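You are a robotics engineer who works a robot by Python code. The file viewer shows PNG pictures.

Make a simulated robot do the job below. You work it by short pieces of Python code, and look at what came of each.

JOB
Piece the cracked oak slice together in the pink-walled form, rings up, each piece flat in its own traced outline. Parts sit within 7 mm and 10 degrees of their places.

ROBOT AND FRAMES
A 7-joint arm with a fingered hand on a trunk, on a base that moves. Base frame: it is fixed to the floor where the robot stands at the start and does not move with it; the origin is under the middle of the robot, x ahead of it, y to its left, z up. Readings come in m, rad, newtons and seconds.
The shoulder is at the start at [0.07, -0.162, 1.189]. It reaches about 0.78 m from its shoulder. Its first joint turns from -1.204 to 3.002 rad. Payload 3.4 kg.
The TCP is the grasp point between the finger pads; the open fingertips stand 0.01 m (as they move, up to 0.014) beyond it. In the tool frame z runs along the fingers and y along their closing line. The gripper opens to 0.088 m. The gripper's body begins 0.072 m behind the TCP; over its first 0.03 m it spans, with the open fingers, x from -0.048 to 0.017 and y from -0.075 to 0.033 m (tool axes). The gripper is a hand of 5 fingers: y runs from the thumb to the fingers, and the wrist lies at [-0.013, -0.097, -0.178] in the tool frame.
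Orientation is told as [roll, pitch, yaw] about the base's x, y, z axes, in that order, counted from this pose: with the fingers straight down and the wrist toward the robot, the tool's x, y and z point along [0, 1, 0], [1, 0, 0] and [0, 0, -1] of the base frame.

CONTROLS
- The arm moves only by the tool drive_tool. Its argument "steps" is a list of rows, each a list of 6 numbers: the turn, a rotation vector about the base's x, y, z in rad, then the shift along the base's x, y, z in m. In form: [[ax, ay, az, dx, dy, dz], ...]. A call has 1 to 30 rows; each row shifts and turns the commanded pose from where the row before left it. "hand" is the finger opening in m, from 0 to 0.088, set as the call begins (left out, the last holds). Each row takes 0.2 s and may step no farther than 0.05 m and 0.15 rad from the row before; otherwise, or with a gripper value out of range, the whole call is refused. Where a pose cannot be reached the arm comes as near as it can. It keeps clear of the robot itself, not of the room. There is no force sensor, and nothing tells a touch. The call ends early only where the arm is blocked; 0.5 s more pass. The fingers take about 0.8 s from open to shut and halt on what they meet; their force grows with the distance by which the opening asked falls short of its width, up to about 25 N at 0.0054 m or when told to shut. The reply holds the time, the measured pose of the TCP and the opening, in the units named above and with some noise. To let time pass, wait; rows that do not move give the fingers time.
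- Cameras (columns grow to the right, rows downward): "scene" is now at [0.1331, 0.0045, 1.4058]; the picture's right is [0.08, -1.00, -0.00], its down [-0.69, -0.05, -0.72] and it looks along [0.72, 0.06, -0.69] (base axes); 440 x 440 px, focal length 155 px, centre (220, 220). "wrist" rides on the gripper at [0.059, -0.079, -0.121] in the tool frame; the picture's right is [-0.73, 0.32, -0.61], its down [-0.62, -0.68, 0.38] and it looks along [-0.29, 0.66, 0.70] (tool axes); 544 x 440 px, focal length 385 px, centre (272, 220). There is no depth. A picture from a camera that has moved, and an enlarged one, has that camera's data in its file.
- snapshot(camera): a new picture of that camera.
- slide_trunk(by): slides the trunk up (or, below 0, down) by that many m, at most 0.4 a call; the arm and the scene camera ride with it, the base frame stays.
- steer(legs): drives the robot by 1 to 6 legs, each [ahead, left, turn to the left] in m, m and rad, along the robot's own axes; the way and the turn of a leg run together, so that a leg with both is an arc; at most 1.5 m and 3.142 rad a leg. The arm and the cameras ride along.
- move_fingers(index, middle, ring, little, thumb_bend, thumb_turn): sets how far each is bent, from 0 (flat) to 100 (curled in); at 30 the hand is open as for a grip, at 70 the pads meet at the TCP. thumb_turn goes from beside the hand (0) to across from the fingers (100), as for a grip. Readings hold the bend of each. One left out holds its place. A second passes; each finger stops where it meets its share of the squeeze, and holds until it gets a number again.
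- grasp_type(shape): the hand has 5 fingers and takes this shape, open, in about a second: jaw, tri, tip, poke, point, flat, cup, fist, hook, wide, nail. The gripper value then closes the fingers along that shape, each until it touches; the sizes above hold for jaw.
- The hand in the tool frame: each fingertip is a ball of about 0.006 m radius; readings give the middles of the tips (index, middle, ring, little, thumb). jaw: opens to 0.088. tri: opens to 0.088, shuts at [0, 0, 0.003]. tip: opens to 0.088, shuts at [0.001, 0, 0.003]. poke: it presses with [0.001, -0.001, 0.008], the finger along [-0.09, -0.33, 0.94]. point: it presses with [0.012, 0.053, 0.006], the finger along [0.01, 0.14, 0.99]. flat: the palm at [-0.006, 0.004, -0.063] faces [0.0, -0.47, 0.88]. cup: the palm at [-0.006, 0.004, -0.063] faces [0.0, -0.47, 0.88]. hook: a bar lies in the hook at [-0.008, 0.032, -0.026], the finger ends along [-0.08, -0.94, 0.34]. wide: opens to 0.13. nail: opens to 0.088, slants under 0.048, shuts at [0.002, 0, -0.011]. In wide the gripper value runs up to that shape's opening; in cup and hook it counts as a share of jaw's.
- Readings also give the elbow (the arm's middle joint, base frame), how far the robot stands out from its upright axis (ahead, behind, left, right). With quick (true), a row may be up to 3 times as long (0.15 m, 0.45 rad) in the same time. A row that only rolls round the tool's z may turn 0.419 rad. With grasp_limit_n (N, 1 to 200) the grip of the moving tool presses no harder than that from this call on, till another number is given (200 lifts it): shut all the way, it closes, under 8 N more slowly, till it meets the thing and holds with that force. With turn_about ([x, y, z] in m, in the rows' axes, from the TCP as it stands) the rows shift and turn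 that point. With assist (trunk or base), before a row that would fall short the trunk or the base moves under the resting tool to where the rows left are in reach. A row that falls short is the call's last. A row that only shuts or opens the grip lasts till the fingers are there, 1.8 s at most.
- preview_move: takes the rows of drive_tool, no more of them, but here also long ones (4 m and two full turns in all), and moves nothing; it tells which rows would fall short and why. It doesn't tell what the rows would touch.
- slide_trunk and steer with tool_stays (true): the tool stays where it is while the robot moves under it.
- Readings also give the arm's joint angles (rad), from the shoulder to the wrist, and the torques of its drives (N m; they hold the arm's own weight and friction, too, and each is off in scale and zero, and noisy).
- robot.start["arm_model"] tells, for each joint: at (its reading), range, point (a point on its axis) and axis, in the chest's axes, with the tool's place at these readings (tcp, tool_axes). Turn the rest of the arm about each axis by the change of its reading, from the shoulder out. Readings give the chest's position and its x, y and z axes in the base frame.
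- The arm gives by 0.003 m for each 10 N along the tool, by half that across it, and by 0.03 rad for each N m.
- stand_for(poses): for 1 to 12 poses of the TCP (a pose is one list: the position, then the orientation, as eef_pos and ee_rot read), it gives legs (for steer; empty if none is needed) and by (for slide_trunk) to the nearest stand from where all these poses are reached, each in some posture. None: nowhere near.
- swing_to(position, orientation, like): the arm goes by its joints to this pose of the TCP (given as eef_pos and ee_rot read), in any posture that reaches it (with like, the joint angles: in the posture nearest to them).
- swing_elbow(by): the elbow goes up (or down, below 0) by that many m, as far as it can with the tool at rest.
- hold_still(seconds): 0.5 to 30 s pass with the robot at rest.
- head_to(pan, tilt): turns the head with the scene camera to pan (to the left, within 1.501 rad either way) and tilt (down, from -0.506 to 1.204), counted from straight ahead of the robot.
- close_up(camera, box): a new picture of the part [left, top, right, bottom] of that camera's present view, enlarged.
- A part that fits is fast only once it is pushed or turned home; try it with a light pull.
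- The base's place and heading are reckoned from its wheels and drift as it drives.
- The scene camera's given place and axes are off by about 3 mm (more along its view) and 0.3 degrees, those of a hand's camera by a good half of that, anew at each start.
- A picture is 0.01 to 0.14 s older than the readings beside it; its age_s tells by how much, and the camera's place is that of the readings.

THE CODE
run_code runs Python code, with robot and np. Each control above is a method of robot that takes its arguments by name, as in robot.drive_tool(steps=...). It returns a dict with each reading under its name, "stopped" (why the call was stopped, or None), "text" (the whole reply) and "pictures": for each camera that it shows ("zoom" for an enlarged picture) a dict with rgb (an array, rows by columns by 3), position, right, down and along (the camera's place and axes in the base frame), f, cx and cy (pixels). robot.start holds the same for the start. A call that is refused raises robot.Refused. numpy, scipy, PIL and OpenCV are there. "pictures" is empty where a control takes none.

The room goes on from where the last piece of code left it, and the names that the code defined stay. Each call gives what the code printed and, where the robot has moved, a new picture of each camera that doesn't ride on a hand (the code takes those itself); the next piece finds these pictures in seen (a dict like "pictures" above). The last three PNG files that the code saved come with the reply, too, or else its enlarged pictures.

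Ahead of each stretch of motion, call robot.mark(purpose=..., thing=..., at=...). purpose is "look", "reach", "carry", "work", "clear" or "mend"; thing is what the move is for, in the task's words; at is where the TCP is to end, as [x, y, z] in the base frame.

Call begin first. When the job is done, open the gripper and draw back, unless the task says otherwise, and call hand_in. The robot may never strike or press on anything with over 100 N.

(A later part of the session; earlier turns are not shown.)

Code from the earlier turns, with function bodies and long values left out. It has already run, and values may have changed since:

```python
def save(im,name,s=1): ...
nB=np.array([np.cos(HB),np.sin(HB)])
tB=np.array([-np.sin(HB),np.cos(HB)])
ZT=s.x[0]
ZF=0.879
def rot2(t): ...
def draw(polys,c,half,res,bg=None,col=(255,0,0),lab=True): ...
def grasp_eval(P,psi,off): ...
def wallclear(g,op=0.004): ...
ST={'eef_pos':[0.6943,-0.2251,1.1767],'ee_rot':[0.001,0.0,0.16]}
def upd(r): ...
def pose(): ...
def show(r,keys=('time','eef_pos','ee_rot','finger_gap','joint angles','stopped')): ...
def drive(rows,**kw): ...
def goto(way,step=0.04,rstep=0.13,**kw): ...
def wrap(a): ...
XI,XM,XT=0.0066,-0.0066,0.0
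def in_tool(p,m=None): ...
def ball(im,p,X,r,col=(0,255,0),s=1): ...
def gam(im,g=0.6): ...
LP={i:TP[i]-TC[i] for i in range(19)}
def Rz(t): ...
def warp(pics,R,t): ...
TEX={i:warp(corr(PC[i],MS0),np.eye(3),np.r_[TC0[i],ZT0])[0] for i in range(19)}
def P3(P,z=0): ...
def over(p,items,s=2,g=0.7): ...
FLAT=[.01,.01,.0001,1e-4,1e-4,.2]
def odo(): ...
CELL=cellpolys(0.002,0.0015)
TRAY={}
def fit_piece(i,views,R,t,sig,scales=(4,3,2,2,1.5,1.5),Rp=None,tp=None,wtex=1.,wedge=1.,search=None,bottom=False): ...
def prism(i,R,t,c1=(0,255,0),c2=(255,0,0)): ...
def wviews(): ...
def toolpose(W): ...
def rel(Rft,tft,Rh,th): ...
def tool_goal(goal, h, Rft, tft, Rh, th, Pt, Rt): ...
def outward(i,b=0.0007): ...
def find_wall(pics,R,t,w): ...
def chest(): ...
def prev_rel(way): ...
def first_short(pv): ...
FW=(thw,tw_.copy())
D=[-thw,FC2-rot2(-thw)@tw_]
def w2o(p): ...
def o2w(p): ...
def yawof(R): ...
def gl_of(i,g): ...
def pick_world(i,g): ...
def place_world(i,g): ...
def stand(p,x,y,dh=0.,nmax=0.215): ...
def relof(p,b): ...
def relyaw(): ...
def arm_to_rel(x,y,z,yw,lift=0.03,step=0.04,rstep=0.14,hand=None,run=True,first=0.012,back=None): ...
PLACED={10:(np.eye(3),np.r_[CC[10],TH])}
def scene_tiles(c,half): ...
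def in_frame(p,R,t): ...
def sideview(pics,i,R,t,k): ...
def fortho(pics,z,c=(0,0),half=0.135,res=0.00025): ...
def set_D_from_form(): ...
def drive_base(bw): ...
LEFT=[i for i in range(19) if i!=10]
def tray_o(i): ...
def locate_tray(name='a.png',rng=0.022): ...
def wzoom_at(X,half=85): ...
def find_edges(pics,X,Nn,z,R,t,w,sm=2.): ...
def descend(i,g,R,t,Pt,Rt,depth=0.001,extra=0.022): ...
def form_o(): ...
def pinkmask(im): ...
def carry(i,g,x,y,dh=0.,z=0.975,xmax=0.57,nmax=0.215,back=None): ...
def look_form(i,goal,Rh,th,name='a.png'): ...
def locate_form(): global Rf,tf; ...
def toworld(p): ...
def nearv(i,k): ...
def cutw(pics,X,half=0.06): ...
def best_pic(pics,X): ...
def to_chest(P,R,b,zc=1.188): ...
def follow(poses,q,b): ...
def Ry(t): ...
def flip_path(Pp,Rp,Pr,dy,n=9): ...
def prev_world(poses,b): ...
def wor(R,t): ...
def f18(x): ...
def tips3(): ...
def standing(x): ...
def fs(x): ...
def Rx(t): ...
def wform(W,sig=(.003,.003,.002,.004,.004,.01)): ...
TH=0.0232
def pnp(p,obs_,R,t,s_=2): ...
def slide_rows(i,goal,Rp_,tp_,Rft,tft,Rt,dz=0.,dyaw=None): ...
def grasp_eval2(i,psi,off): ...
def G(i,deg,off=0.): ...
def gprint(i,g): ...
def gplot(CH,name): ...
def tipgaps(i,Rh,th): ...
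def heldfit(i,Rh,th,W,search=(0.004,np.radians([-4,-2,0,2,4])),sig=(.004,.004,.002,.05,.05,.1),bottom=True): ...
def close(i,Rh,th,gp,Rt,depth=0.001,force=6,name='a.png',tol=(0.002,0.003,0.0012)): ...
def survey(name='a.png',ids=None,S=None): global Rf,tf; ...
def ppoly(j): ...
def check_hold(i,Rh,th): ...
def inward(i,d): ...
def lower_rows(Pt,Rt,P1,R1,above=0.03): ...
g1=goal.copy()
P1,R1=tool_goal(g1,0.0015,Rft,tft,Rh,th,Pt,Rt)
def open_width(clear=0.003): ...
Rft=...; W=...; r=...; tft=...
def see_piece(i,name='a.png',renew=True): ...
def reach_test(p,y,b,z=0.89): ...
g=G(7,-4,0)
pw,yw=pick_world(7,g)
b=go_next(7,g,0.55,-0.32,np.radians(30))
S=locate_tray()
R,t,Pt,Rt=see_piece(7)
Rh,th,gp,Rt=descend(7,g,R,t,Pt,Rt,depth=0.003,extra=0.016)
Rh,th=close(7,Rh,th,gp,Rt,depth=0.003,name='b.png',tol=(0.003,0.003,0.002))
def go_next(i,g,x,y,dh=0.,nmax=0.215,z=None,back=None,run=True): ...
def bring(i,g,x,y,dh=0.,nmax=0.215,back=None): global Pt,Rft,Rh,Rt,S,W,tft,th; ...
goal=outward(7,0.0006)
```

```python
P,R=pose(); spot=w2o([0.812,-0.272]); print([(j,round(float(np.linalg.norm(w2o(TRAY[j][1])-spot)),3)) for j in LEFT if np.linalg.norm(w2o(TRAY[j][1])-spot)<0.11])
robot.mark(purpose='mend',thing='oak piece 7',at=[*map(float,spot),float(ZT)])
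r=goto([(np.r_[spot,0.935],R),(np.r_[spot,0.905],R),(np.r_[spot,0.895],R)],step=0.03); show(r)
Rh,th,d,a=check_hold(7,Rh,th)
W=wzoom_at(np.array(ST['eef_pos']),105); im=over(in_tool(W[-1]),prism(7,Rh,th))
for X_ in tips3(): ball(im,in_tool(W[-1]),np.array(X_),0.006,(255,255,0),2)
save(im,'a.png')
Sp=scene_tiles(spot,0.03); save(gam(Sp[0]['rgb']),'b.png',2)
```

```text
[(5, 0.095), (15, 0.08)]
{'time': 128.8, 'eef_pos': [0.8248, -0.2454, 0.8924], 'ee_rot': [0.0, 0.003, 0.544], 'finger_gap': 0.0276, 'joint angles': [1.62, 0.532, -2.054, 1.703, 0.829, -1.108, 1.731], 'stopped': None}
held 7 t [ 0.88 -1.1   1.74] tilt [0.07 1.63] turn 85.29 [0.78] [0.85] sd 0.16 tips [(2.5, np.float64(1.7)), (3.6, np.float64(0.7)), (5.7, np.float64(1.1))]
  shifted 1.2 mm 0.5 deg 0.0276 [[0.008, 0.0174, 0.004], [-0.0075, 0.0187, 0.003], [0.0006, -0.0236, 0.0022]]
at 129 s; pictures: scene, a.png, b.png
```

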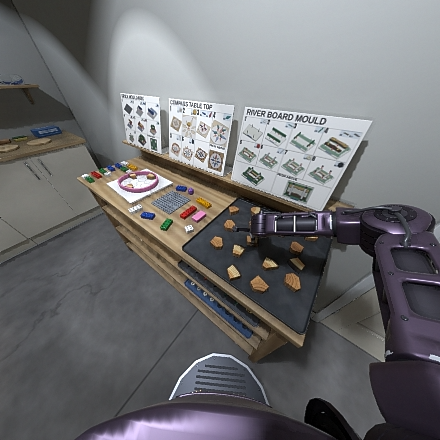

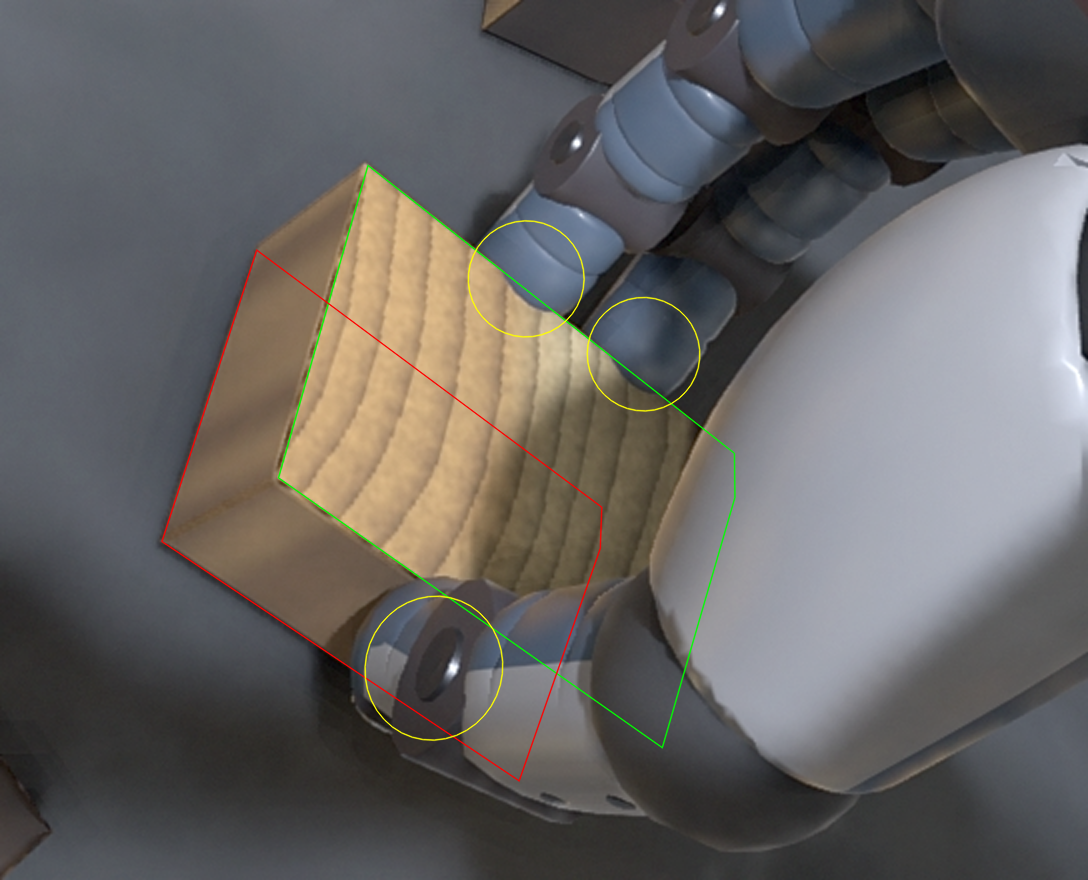

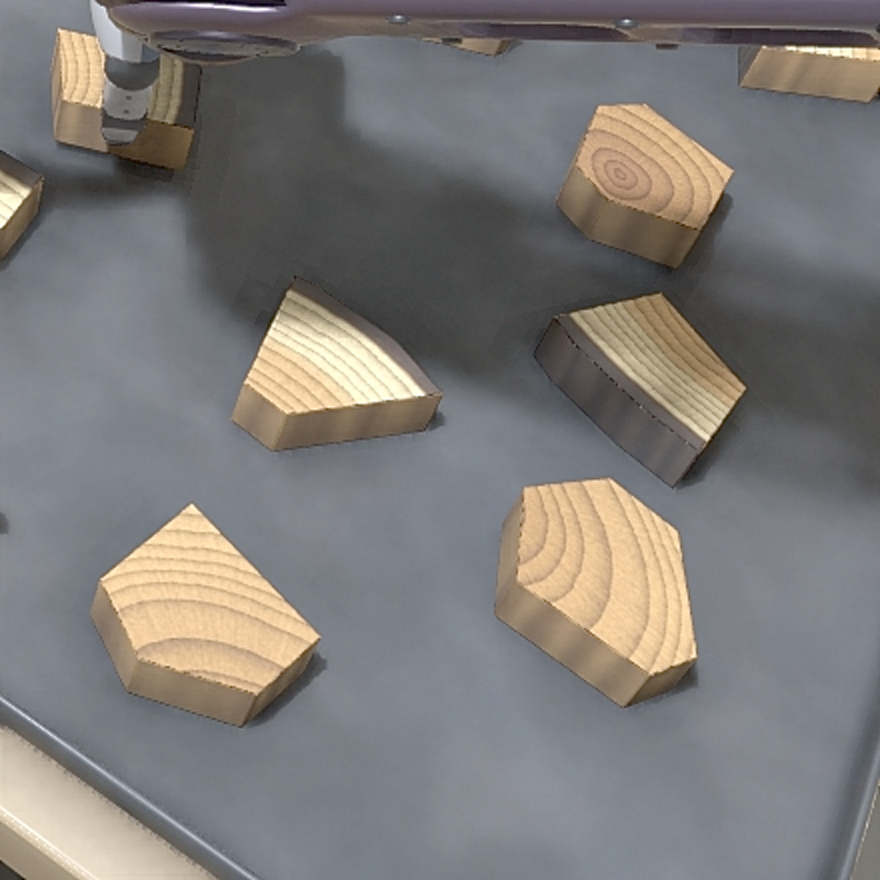

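```python
Pt,Rt=toolpose(W); dz=(Rt@th+Pt)[2]-ZT; print(dz)
r=drive([[0,0,0,0,0,float(-dz)]])
r=drive([[0]*6,[0,0,0,0,0,-0.003],[0,0,0,0,0,-0.002]],hand=0.042); show(r)
W=wzoom_at(np.array(ST['eef_pos']),105); th2=th+[0,0,-0.005]; Rh,th=heldfit(7,Rh,th2,W)
Pt,Rt=toolpose(W); gp=Rh@gl_of(7,g)+th; print(gp)
Rh,th=close(7,Rh,th,gp,Rt,depth=0.003,force=12,tol=(0.003,0.003,0.002))
robot.mark(purpose='carry',thing='oak piece 7',at=[*map(float,w2o(place_world(7,g)[0])),float(ZF+TH)])
r=drive([[0,0,0,0,0,0.01],[0,0,0,0,0,0.02],[0,0,0,0,0,0.02],[0,0,0,0,0,0.02]]); show(r); Rh,th,d,a=check_hold(7,Rh,th)
```

```text
0.003755378628891526
{'time': 130.9, 'eef_pos': [0.8227, -0.2466, 0.8853], 'ee_rot': [0.0, 0.003, 0.544], 'finger_gap': 0.0423, 'joint angles': [1.599, 0.531, -2.056, 1.696, 0.81, -1.103, 1.742], 'stopped': None}
held 7 t [ 1.   -1.07 -3.18] tilt [0.4  0.24] turn 85.23 [0.81] [0.88] sd 0.13 tips [(11.8, np.float64(6.3)), (12.1, np.float64(5.9)), (10.2, np.float64(5.1))]
[ 0.001  -0.0014 -0.0032]
132.1 0.028 [[0.0078, 0.0187, 0.0039], [-0.0085, 0.0194, 0.0041], [0.0004, -0.0225, 0.0014]]
held 7 t [ 0.86 -0.81 -3.3 ] tilt [0.83 0.31] turn 85.57 [0.79] [0.84] sd 0.14 tips [(3.5, np.float64(7.0)), (4.0, np.float64(7.4)), (4.8, np.float64(4.8))]
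{'time': 133.4, 'eef_pos': [0.8234, -0.245, 0.9544], 'ee_rot': [0.0, 0.003, 0.544], 'finger_gap': 0.0273, 'joint angles': [1.726, 0.572, -1.983, 1.773, 0.949, -1.194, 1.648], 'stopped': None}
held 7 t [ 0.43 -0.42 -2.93] tilt [ 0.61 -0.07] turn 85.09 [0.8] [0.83] sd 0.14 tips [(2.0, np.float64(7.7)), (3.5, np.float64(7.1)), (5.3, np.float64(4.3))]
  shifted 0.7 mm 0.6 deg 0.0273 [[0.0057, 0.0176, 0.0048], [-0.0065, 0.0194, 0.0041], [0.0004, -0.0225, 0.0014]]
at 133 s; pictures: scene, a.png
```

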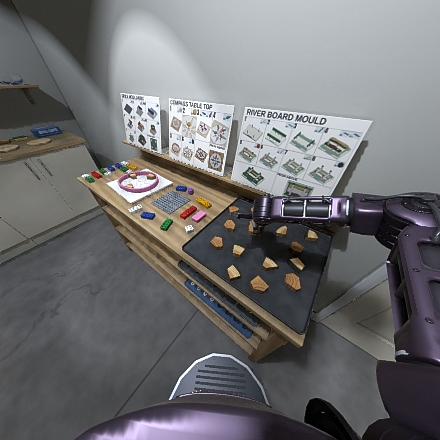

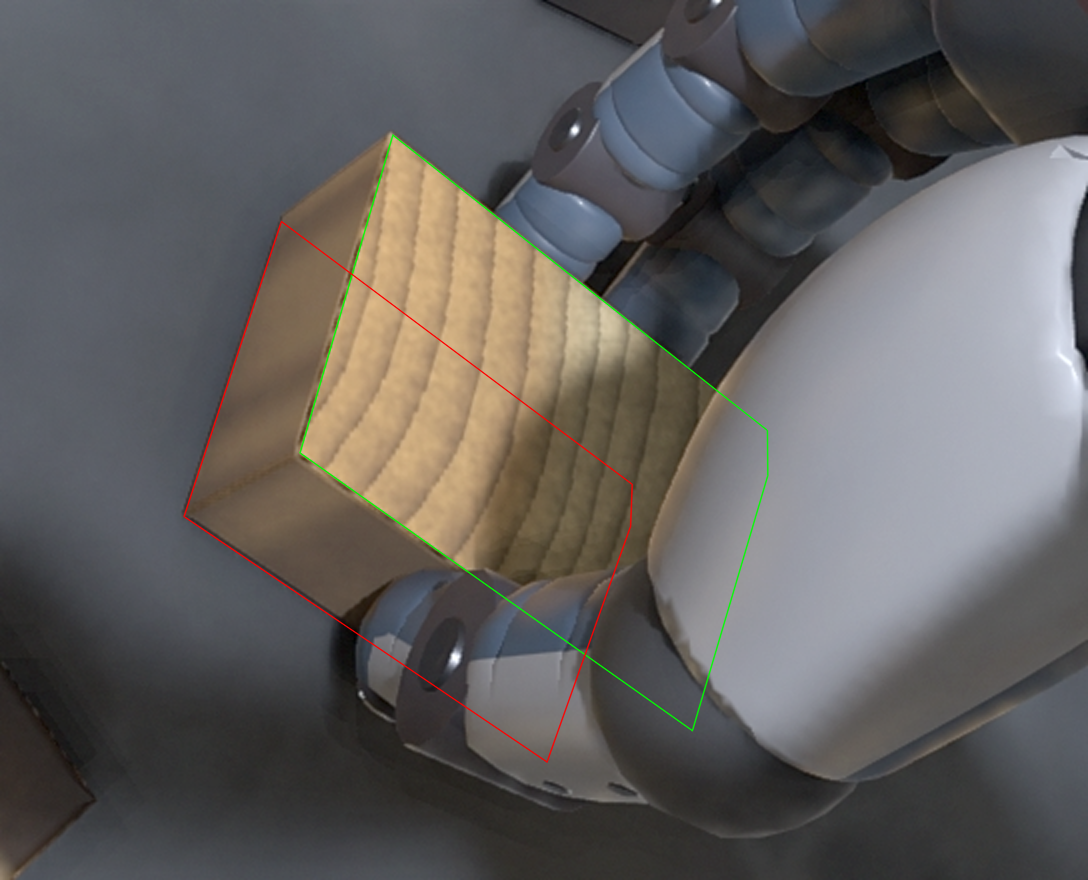

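```python
r=upd(robot.hold_still(seconds=2.0)); Rh,th,d,a=check_hold(7,Rh,th); save(np.zeros((8,8,3),np.uint8),'a.png')
```

```text
held 7 t [ 0.43 -0.44 -2.95] tilt [ 0.61 -0.06] turn 85.1 [0.8] [0.83] sd 0.14 tips [(2.0, np.float64(7.7)), (3.5, np.float64(7.1)), (5.2, np.float64(4.3))]
  shifted 0.0 mm 0.0 deg 0.0273 [[0.0057, 0.0176, 0.0048], [-0.0065, 0.0194, 0.0041], [0.0004, -0.0225, 0.0014]]
at 135 s; pictures: scene, a.png
```

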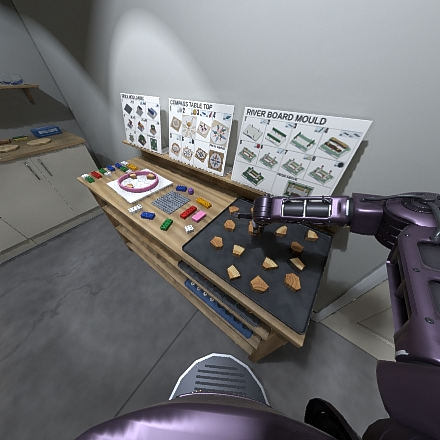

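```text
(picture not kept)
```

```python
pw,yw=place_world(7,g); c,h=chest(); rl=rot2(-h)@(pose()[0][:2]-c[:2]); print(rl); b=stand(pw,0.53,rl[1]+0.02)
drive_base(b); S=locate_form(); Rh,th,d,a=check_hold(7,Rh,th); goal=outward(7,0.0006)
W,Rh,th,Rft,tft,Pt,Rt=look_form(7,goal,Rh,th)
g1=goal.copy(); g1[:2]+=inward(7,0.003)
P1,R1=tool_goal(g1,0.0015,Rft,tft,Rh,th,Pt,Rt); r=drive(lower_rows(Pt,Rt,P1,R1,0.035)); show(r)
W,Rh,th,Rft,tft,Pt,Rt=look_form(7,goal,Rh,th)
```

```text
[ 0.5633 -0.1023]
leg [ 0.269  1.006 -0.571] landed off [ 0.009 -0.017  0.001] None t 140.9
form: shift [ 2.3 -1.9 -0. ] 0.31 {'lines': (981, 0.04), 'wall': (597, 0.1), 'bad': 177}
base n,v [0.207 0.399] heading -0.3
held 7 t [ 0.17 -0.52 -3.22] tilt [0.34 0.5 ] turn 84.15 [0.85] [0.81] sd 0.14 tips [(2.8, np.float64(5.0)), (3.6, np.float64(7.2)), (5.2, np.float64(4.5))]
  shifted 0.4 mm 1.1 deg 0.0273 [[0.0073, 0.0181, 0.002], [-0.0065, 0.0194, 0.0041], [-0.0008, -0.0226, 0.0011]]
held 7 t [ 0.18 -0.51 -3.22] tilt [0.31 0.48] turn 84.13 [0.85] [0.81] sd 0.14 tips [(2.8, np.float64(5.0)), (3.6, np.float64(7.2)), (5.3, np.float64(4.5))]
form [ 0.35 -0.32 -0.62] [ 0.13 -0.08  0.03] {'lines': (262, 0.03), 'wall': (151, 0.08), 'bad': 77, 'sd': array([0.05, 0.03, 0.19, 0.1 , 0.12, 0.03])}
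piece 7 bottom off (mm) [ 38.66 -31.35] height 55.78 tilt [-0.31  0.78] turn 1.54
{'time': 142.5, 'eef_pos': [0.6538, 0.4659, 0.9004], 'ee_rot': [0.009, -0.008, -0.049], 'finger_gap': 0.0266, 'joint angles': [1.693, 0.422, -2.131, 1.833, 0.841, -1.201, 1.96], 'stopped': None}
held 7 t [ 0.35 -0.73 -3.56] tilt [0.49 0.88] turn 84.22 [0.87] [0.8] sd 0.15 tips [(2.2, np.float64(7.3)), (3.8, np.float64(7.4)), (5.0, np.float64(5.0))]
form [ 0.55  0.52 -0.57] [ 0.02 -0.05  0.07] {'lines': (457, 0.03), 'wall': (26, 0.13), 'bad': 105, 'sd': array([0.04, 0.02, 0.07, 0.04, 0.04, 0.02])}
piece 7 bottom off (mm) [-0.34  5.65] height 2.09 tilt [-0.02  0.54] turn 0.12
at 143 s; pictures: scene, a.png
```

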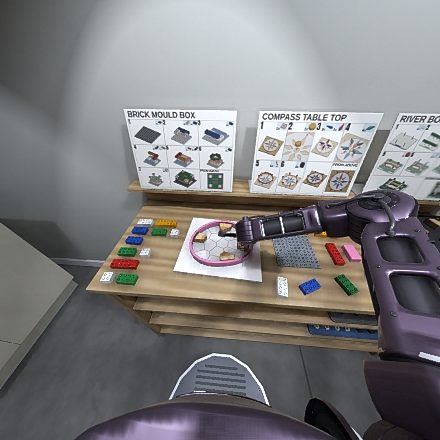

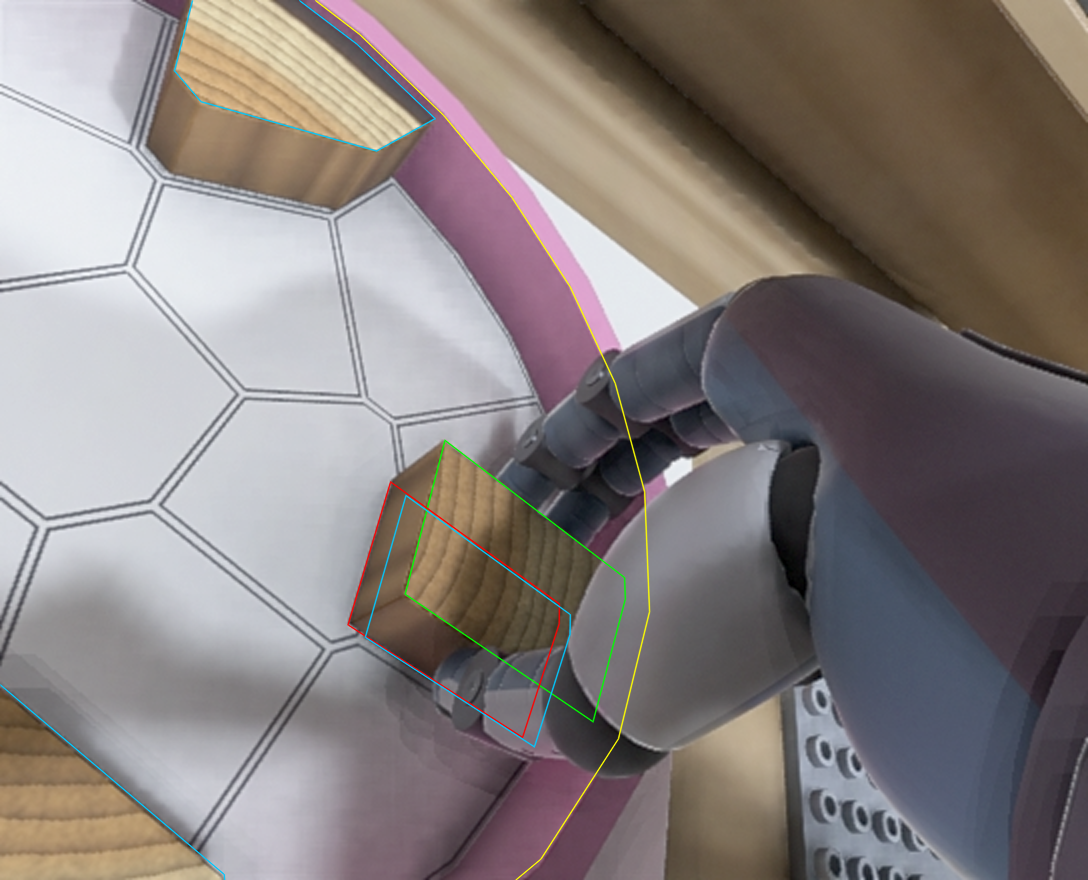

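```python
def home_and_release(i,goal,tolp=0.0009,tola=1.0,clear=0.002):
    global W,Rh,th,Rft,tft,Pt,Rt
    for k in range(3):
        Rp_,tp_=rel(Rft,tft,Rh,th); bot=tp_-TH*Rp_[:,2]
        if np.linalg.norm(bot[:2]-goal[:2])<tolp and abs(yawof(Rp_)-goal[2])<np.radians(tola) and bot[2]<0.002: break
        row=slide_rows(i,goal,Rp_,tp_,Rft,tft,Rt,dz=-max(0,bot[2]-0.0004)); n=1+int(np.linalg.norm(row[3:])>0.004); drive([[v/n for v in row]]*n)
        W,Rh,th,Rft,tft,Pt,Rt=look_form(i,goal,Rh,th)
    else: print('not home'); return False
    robot.mark(purpose='clear',thing='oak piece %d'%i,at=[*map(float,Pt+[0,0,0.05])])
    drive([[0]*6,[0]*6],hand=open_width(clear))
    W,Rh,th,Rft,tft,Pt,Rt=look_form(i,goal,Rh,th); Rp_,tp_=rel(Rft,tft,Rh,th); PLACED[i]=(Rz(yawof(Rp_)),np.r_[tp_[:2],TH]); return True
home_and_release(7,goal)
```

```text
held 7 t [ 1.07 -0.66 -2.95] tilt [0.68 0.15] turn 84.2 [0.86] [0.8] sd 0.15 tips [(2.7, np.float64(6.8)), (3.7, np.float64(7.1)), (4.9, np.float64(6.0))]
form [ 1.07  0.48 -0.56] [ 0.02 -0.08  0.1 ] {'lines': (467, 0.03), 'wall': (21, 0.11), 'bad': 112, 'sd': array([0.04, 0.02, 0.07, 0.05, 0.05, 0.02])}
piece 7 bottom off (mm) [ 0.4  -0.31] height 0.28 tilt [-0.25 -0.13] turn 0.14
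held 7 t [ 0.97 -0.83 -2.94] tilt [0.36 0.96] turn 84.09 [0.87] [0.82] sd 0.13 tips [(10.4, np.float64(5.3)), (9.8, np.float64(5.7)), (8.8, np.float64(5.7))]
form [ 1.2   0.58 -0.4 ] [ 0.05 -0.06  0.08] {'lines': (468, 0.03), 'wall': (19, 0.08), 'bad': 110, 'sd': array([0.04, 0.02, 0.07, 0.05, 0.05, 0.02])}
piece 7 bottom off (mm) [-0.51 -0.34] height 0.14 tilt [0.11 0.62] turn 0.28
at 145 s; pictures: scene, a.png
```

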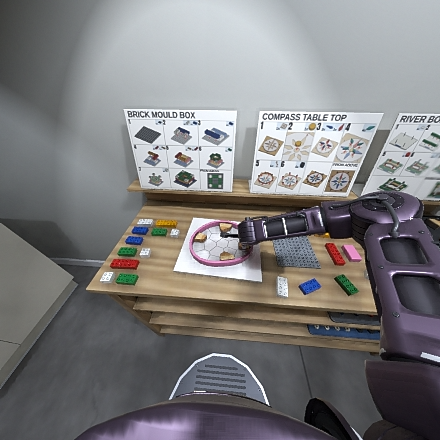

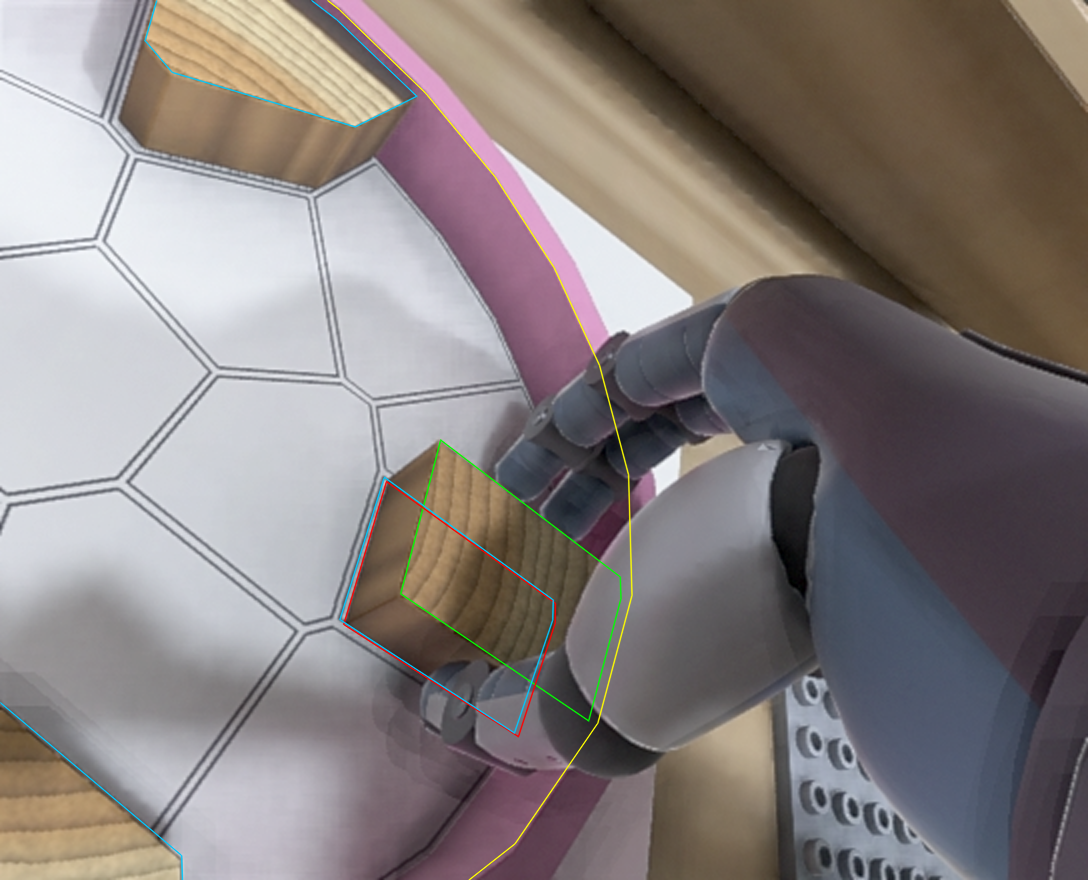

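```python
import inspect
bg=draw({j:CELL[j] for j in CELL if j not in PLACED},[0,0],0.135,0.0003,None,(0,160,255),True)
bg=draw({j:ppoly(j) for j in PLACED},[0,0],0.135,0.0003,bg,(0,255,0),True); save(bg,'a.png')
tp={j:(LP[j]@rot2(TRAY[j][2]).T+TRAY[j][:2]) if not isinstance(TRAY[j],tuple) else (P3(LP[j])@TRAY[j][0].T+TRAY[j][1])[:,:2] for j in LEFT}
print(TRAY[0], FW, D)
c=np.mean([p.mean(0) for p in tp.values()],0); print(c)
save(draw(tp,c,0.28,0.0006,None,(0,160,255),True),'b.png')
```

```text
(array([[ 0.865 ,  0.5017, -0.    ],
       [-0.5017,  0.865 , -0.    ],
       [-0.    ,  0.    ,  1.    ]]), array([ 0.9074, -0.0768,  0.8877])) (np.float64(-0.00617089899199483), array([0.6709, 0.5371])) [np.float64(0.05495402546652134), array([ 0.0042, -0.0175])]
[ 0.8437 -0.302 ]
at 145 s; pictures: a.png, b.png
```

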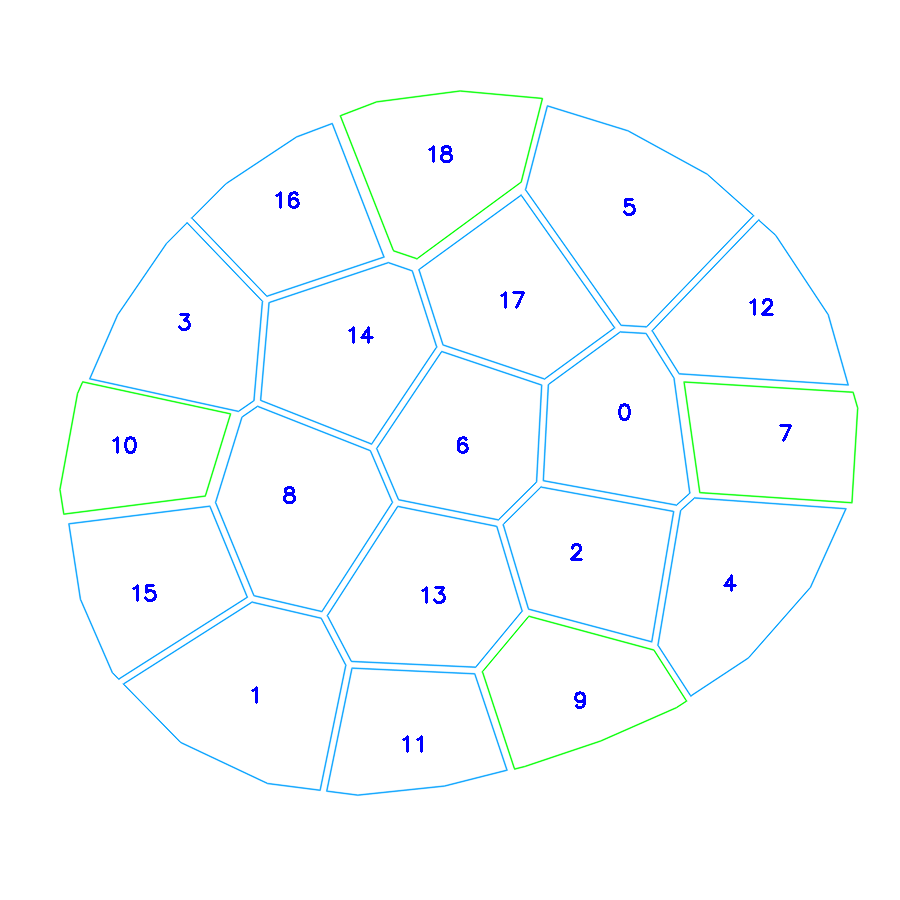

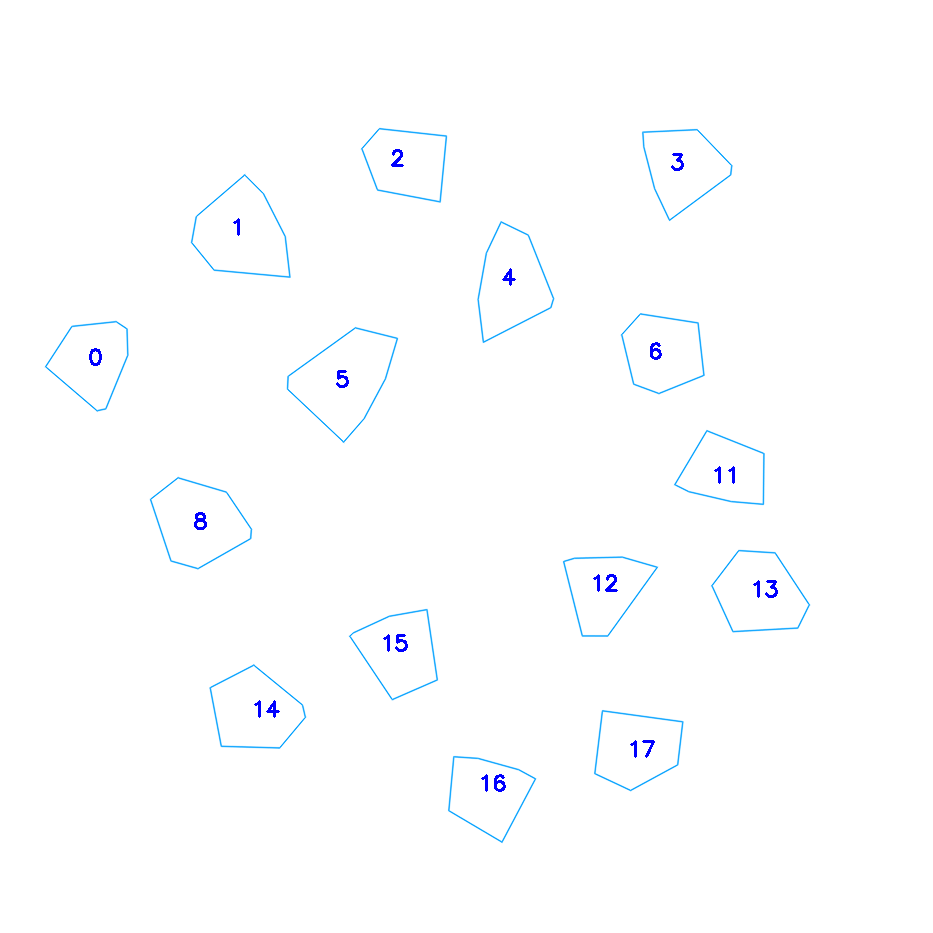

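```python
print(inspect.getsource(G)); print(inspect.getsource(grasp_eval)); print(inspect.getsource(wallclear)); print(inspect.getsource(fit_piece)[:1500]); print(XI,XM,XT,FLAT)
CH={11:(2,0),12:(-62,0),15:(117,0),16:(24,0),5:(135,4),3:(-106,-3),1:(166,0),4:(-138,3),2:(-12,0),6:(51,0),8:(112,0),13:(-69,0),14:(152,1),17:(36,0),0:(93,1)}
gplot(CH,'a.png')
print({k:ST[k] for k in ST if k not in('pictures','text')})
```

```text
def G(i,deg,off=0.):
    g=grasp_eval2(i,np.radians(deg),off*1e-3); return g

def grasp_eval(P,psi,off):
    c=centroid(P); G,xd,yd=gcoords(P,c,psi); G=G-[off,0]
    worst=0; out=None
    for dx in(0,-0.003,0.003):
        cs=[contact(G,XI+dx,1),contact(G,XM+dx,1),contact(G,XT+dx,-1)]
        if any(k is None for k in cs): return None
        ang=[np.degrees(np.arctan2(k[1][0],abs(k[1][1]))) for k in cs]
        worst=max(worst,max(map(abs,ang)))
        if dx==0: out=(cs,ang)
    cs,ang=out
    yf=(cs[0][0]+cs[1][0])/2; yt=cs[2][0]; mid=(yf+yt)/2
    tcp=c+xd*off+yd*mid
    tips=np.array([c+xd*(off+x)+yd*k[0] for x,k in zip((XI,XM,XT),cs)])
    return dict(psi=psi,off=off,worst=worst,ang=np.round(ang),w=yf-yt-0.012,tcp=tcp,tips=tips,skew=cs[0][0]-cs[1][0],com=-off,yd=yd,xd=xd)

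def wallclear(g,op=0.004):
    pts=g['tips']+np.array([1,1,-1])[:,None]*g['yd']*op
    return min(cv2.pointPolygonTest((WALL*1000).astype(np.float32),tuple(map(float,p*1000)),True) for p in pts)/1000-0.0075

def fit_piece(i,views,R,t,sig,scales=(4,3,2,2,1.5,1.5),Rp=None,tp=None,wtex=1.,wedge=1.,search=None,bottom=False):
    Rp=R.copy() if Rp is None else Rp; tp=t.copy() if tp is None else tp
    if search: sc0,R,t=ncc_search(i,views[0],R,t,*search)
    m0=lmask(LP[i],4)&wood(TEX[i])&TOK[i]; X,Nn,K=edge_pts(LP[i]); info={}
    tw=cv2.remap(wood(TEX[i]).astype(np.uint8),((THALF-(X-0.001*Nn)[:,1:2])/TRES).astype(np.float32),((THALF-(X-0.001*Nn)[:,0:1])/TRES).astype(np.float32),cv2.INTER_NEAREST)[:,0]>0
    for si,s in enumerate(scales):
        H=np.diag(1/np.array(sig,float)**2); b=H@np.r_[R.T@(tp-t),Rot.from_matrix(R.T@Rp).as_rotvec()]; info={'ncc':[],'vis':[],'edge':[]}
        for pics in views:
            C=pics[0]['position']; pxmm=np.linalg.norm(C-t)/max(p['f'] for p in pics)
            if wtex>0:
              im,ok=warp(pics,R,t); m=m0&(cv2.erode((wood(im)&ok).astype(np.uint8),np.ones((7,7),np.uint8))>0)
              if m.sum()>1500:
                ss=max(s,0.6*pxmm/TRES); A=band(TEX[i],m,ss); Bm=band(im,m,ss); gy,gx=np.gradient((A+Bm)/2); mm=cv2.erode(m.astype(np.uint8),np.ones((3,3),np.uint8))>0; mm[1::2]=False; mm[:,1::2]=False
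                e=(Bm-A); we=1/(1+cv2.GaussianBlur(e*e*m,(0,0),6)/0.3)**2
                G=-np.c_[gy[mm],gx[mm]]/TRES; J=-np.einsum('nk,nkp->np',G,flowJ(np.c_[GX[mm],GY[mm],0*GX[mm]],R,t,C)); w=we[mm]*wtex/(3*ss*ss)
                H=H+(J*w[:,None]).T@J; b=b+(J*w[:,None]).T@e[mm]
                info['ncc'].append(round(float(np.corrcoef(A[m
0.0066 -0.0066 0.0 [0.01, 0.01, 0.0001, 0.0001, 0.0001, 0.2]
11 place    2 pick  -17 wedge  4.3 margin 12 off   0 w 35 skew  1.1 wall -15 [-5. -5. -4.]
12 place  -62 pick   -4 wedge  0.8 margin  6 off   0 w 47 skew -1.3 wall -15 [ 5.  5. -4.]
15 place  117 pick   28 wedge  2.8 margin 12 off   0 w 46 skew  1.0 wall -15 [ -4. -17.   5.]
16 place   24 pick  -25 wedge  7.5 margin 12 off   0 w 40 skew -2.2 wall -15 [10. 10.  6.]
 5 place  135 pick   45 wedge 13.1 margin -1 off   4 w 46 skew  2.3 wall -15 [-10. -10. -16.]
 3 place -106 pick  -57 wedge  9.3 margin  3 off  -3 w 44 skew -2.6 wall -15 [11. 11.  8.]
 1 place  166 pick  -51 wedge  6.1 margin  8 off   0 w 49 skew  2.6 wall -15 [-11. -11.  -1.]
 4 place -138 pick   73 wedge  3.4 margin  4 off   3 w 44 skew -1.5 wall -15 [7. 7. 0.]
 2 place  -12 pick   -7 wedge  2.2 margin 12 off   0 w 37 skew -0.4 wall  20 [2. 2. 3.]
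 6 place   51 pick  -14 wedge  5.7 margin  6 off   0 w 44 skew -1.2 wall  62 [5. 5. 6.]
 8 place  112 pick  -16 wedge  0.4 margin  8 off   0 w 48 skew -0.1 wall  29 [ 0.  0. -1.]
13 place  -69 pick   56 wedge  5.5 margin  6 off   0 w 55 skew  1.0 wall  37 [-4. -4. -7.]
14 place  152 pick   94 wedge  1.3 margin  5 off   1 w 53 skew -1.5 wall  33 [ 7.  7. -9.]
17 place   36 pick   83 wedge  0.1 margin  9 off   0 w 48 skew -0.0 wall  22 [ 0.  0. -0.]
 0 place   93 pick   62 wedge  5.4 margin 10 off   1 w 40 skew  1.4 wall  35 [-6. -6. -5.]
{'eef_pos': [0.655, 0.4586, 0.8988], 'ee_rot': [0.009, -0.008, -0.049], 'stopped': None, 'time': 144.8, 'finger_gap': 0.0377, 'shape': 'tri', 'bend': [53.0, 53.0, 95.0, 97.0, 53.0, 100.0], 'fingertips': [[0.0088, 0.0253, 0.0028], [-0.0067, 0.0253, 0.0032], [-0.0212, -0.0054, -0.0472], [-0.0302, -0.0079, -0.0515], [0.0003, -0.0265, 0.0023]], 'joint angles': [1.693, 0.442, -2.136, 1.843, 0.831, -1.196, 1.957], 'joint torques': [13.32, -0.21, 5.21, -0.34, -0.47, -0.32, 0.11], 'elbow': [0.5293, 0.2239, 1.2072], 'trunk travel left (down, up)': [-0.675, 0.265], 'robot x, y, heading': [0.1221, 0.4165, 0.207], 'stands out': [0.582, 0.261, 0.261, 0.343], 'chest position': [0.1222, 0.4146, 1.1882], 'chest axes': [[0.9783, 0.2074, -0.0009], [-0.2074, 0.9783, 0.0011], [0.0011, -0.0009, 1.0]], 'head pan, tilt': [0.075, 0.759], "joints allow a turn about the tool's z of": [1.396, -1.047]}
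at 145 s; pictures: a.png
```

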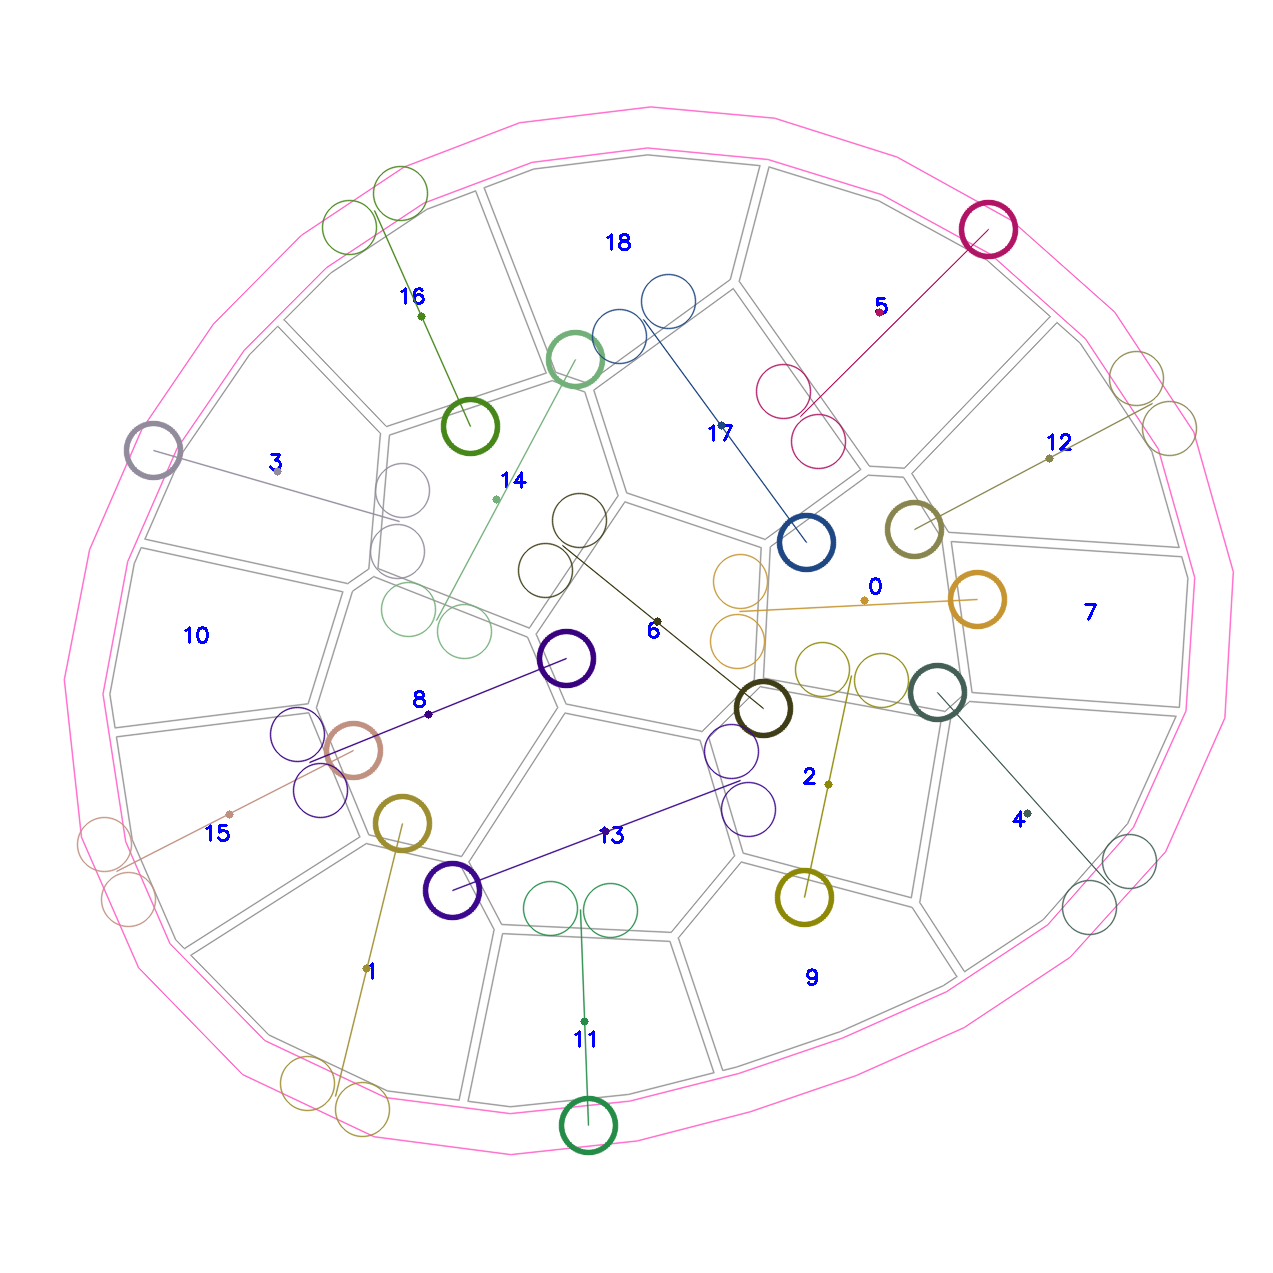

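```python
i=11; g=G(11,2,0)
b=go_next(i,g,0.55,-0.22)
S=survey()
```

```text
pick rel [ 0.55 -0.22] -26
{'time': 146.9, 'eef_pos': [0.6874, 0.3024, 0.9861], 'ee_rot': [0.0, -0.002, -0.25], 'finger_gap': 0.0377, 'joint angles': [1.969, 0.866, -2.192, 1.957, 1.0, -1.197, 1.712], 'stopped': None}
form (864, 0.05) (584, 0.1)
10 off   1.0   1.3 turn   0.1  moved -0.0  0.0 [0.99] [0.95] 
18 off   1.8  -0.6 turn   0.2  moved -0.0  0.0 [0.95] [1.0] 
 9 off  -0.3  -0.4 turn  -0.3  moved -0.0  0.1 [0.97] [0.9] 
 7 off  -0.1  -0.9 turn   0.7  moved  0.2  0.1 [0.96] [0.96]
at 147 s; pictures: scene, a.png
```

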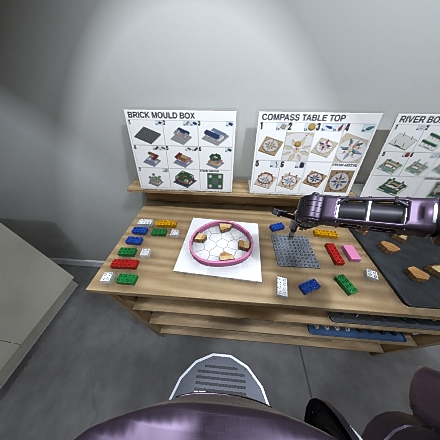

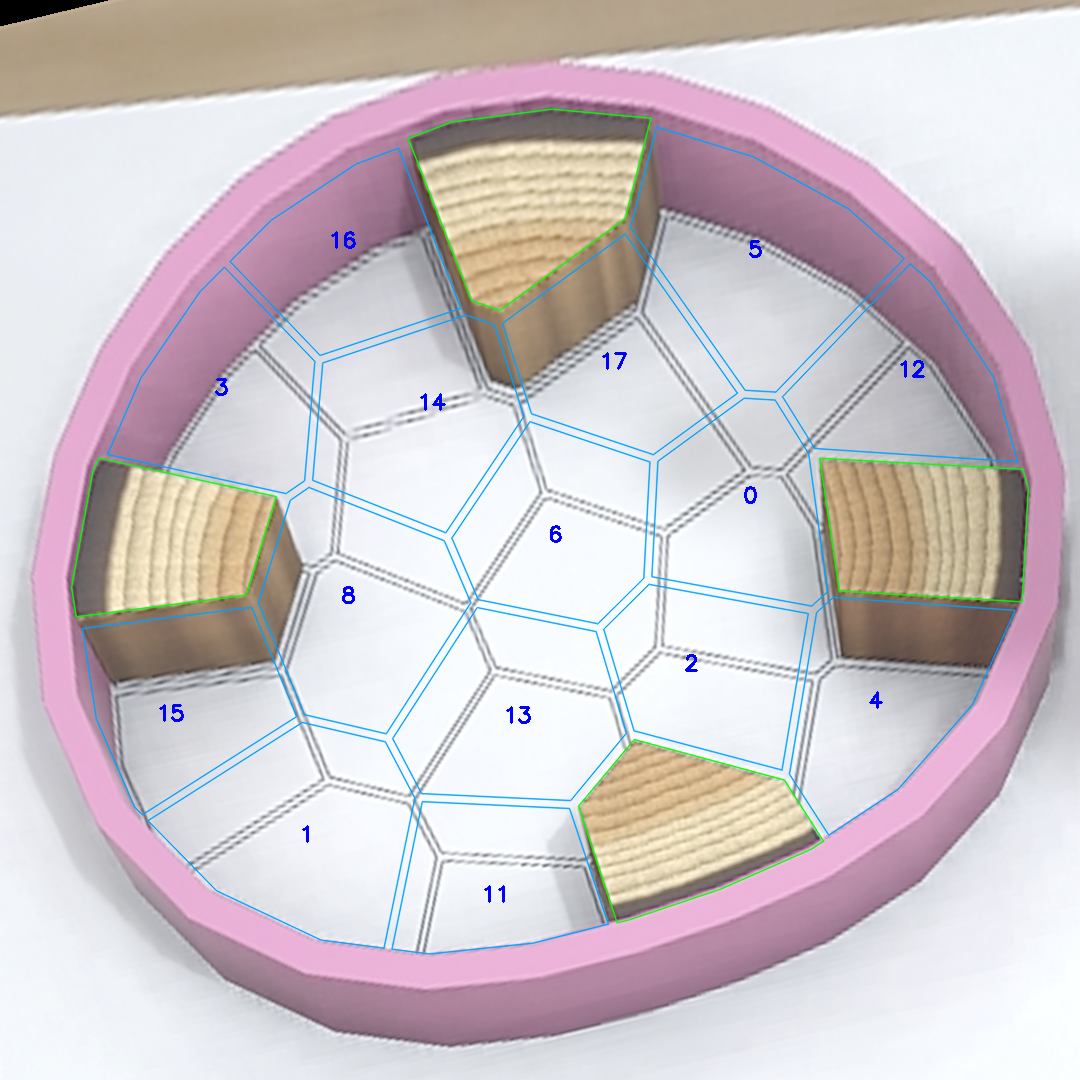

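```python
set_D_from_form(); drive_base(b); S=locate_tray(); R,t,Pt,Rt=see_piece(i); print(np.round(t-Pt,3), relof(t[:2],odo()))
```

```text
leg [ 0.006 -0.762  0.005] landed off [-0.001 -0.018  0.006] None t 151.7
tray: seen [0, 1, 2, 3, 4, 5, 6, 8, 11, 12, 13, 14, 15, 16, 17] resid [0.1 0.1 0.1 0.1 0.  0.1 0.  0.  0.1 0.  0.1 0.1 0.1 0.  0. ] drift change [-4.5  6.2] 0.35
base n,v [ 0.208 -0.383] heading -0.0
seen 11 [-0.9 -0.3 -0.1] [0.91] [0.93]
  edges [ 0.2  -0.11 -0.58] [(94, -0.0), (0, 0)]
  texture renewed
[ 0.011  0.03  -0.098] [ 0.5506 -0.1992]
at 152 s; pictures: scene, a.png
```

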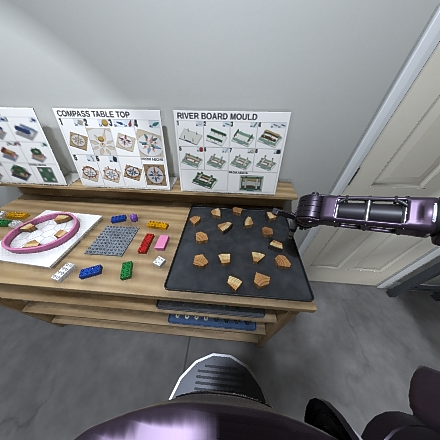

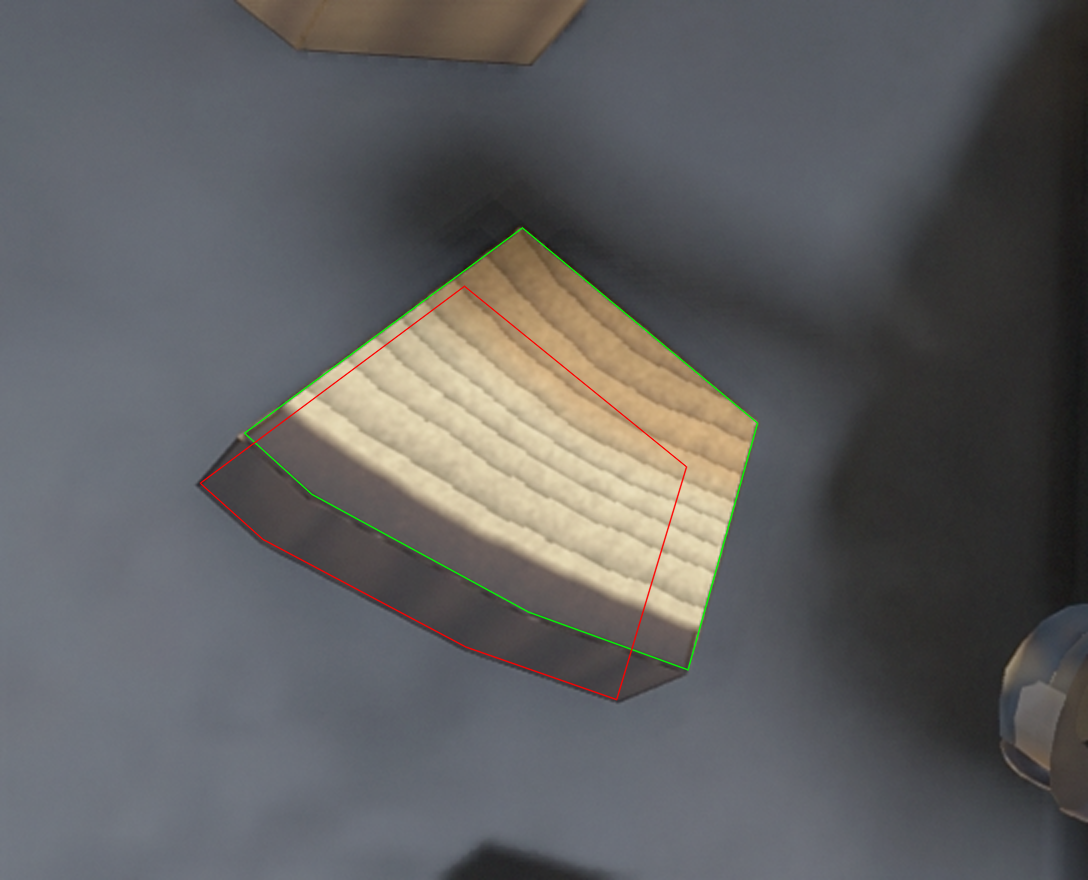

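```python
Rh,th,gp,Rt=descend(i,g,R,t,Pt,Rt,depth=0.0018)
assert abs(gp[0])<0.005 and abs(gp[1])<0.006 and abs(gp[2]+0.0018)<0.004
Rh,th=close(i,Rh,th,gp,Rt,depth=0.0018,force=12,tol=(0.002,0.003,0.001))
```

```text
{'time': 153.3, 'eef_pos': [0.8687, -0.4231, 0.8864], 'ee_rot': [0.001, -0.002, -0.235], 'finger_gap': 0.059, 'joint angles': [1.665, 0.728, -2.154, 1.787, 0.794, -1.127, 1.861], 'stopped': None}
grip point in tool [ 1.17 -0.3  -2.18] {'ncc': [0.95], 'vis': [0.85], 'edge': [(64, -0.0), (31, 0.02)], 'sd': array([0.12, 0.07, 0.19, 0.11, 0.13, 0.1 ])}
154.8 0.0304 [[0.0074, 0.0207, 0.0036], [-0.0069, 0.0194, 0.0038], [0.0, -0.0247, 0.0027]]
held 11 t [ 1.32 -3.24 -2.38] tilt [-0.06  0.81] turn 90.97 [0.94] [0.84] sd 0.23 tips [(5.0, np.float64(5.6)), (4.6, np.float64(5.8)), (4.6, np.float64(5.4))]
at 155 s; pictures: scene, a.png
```

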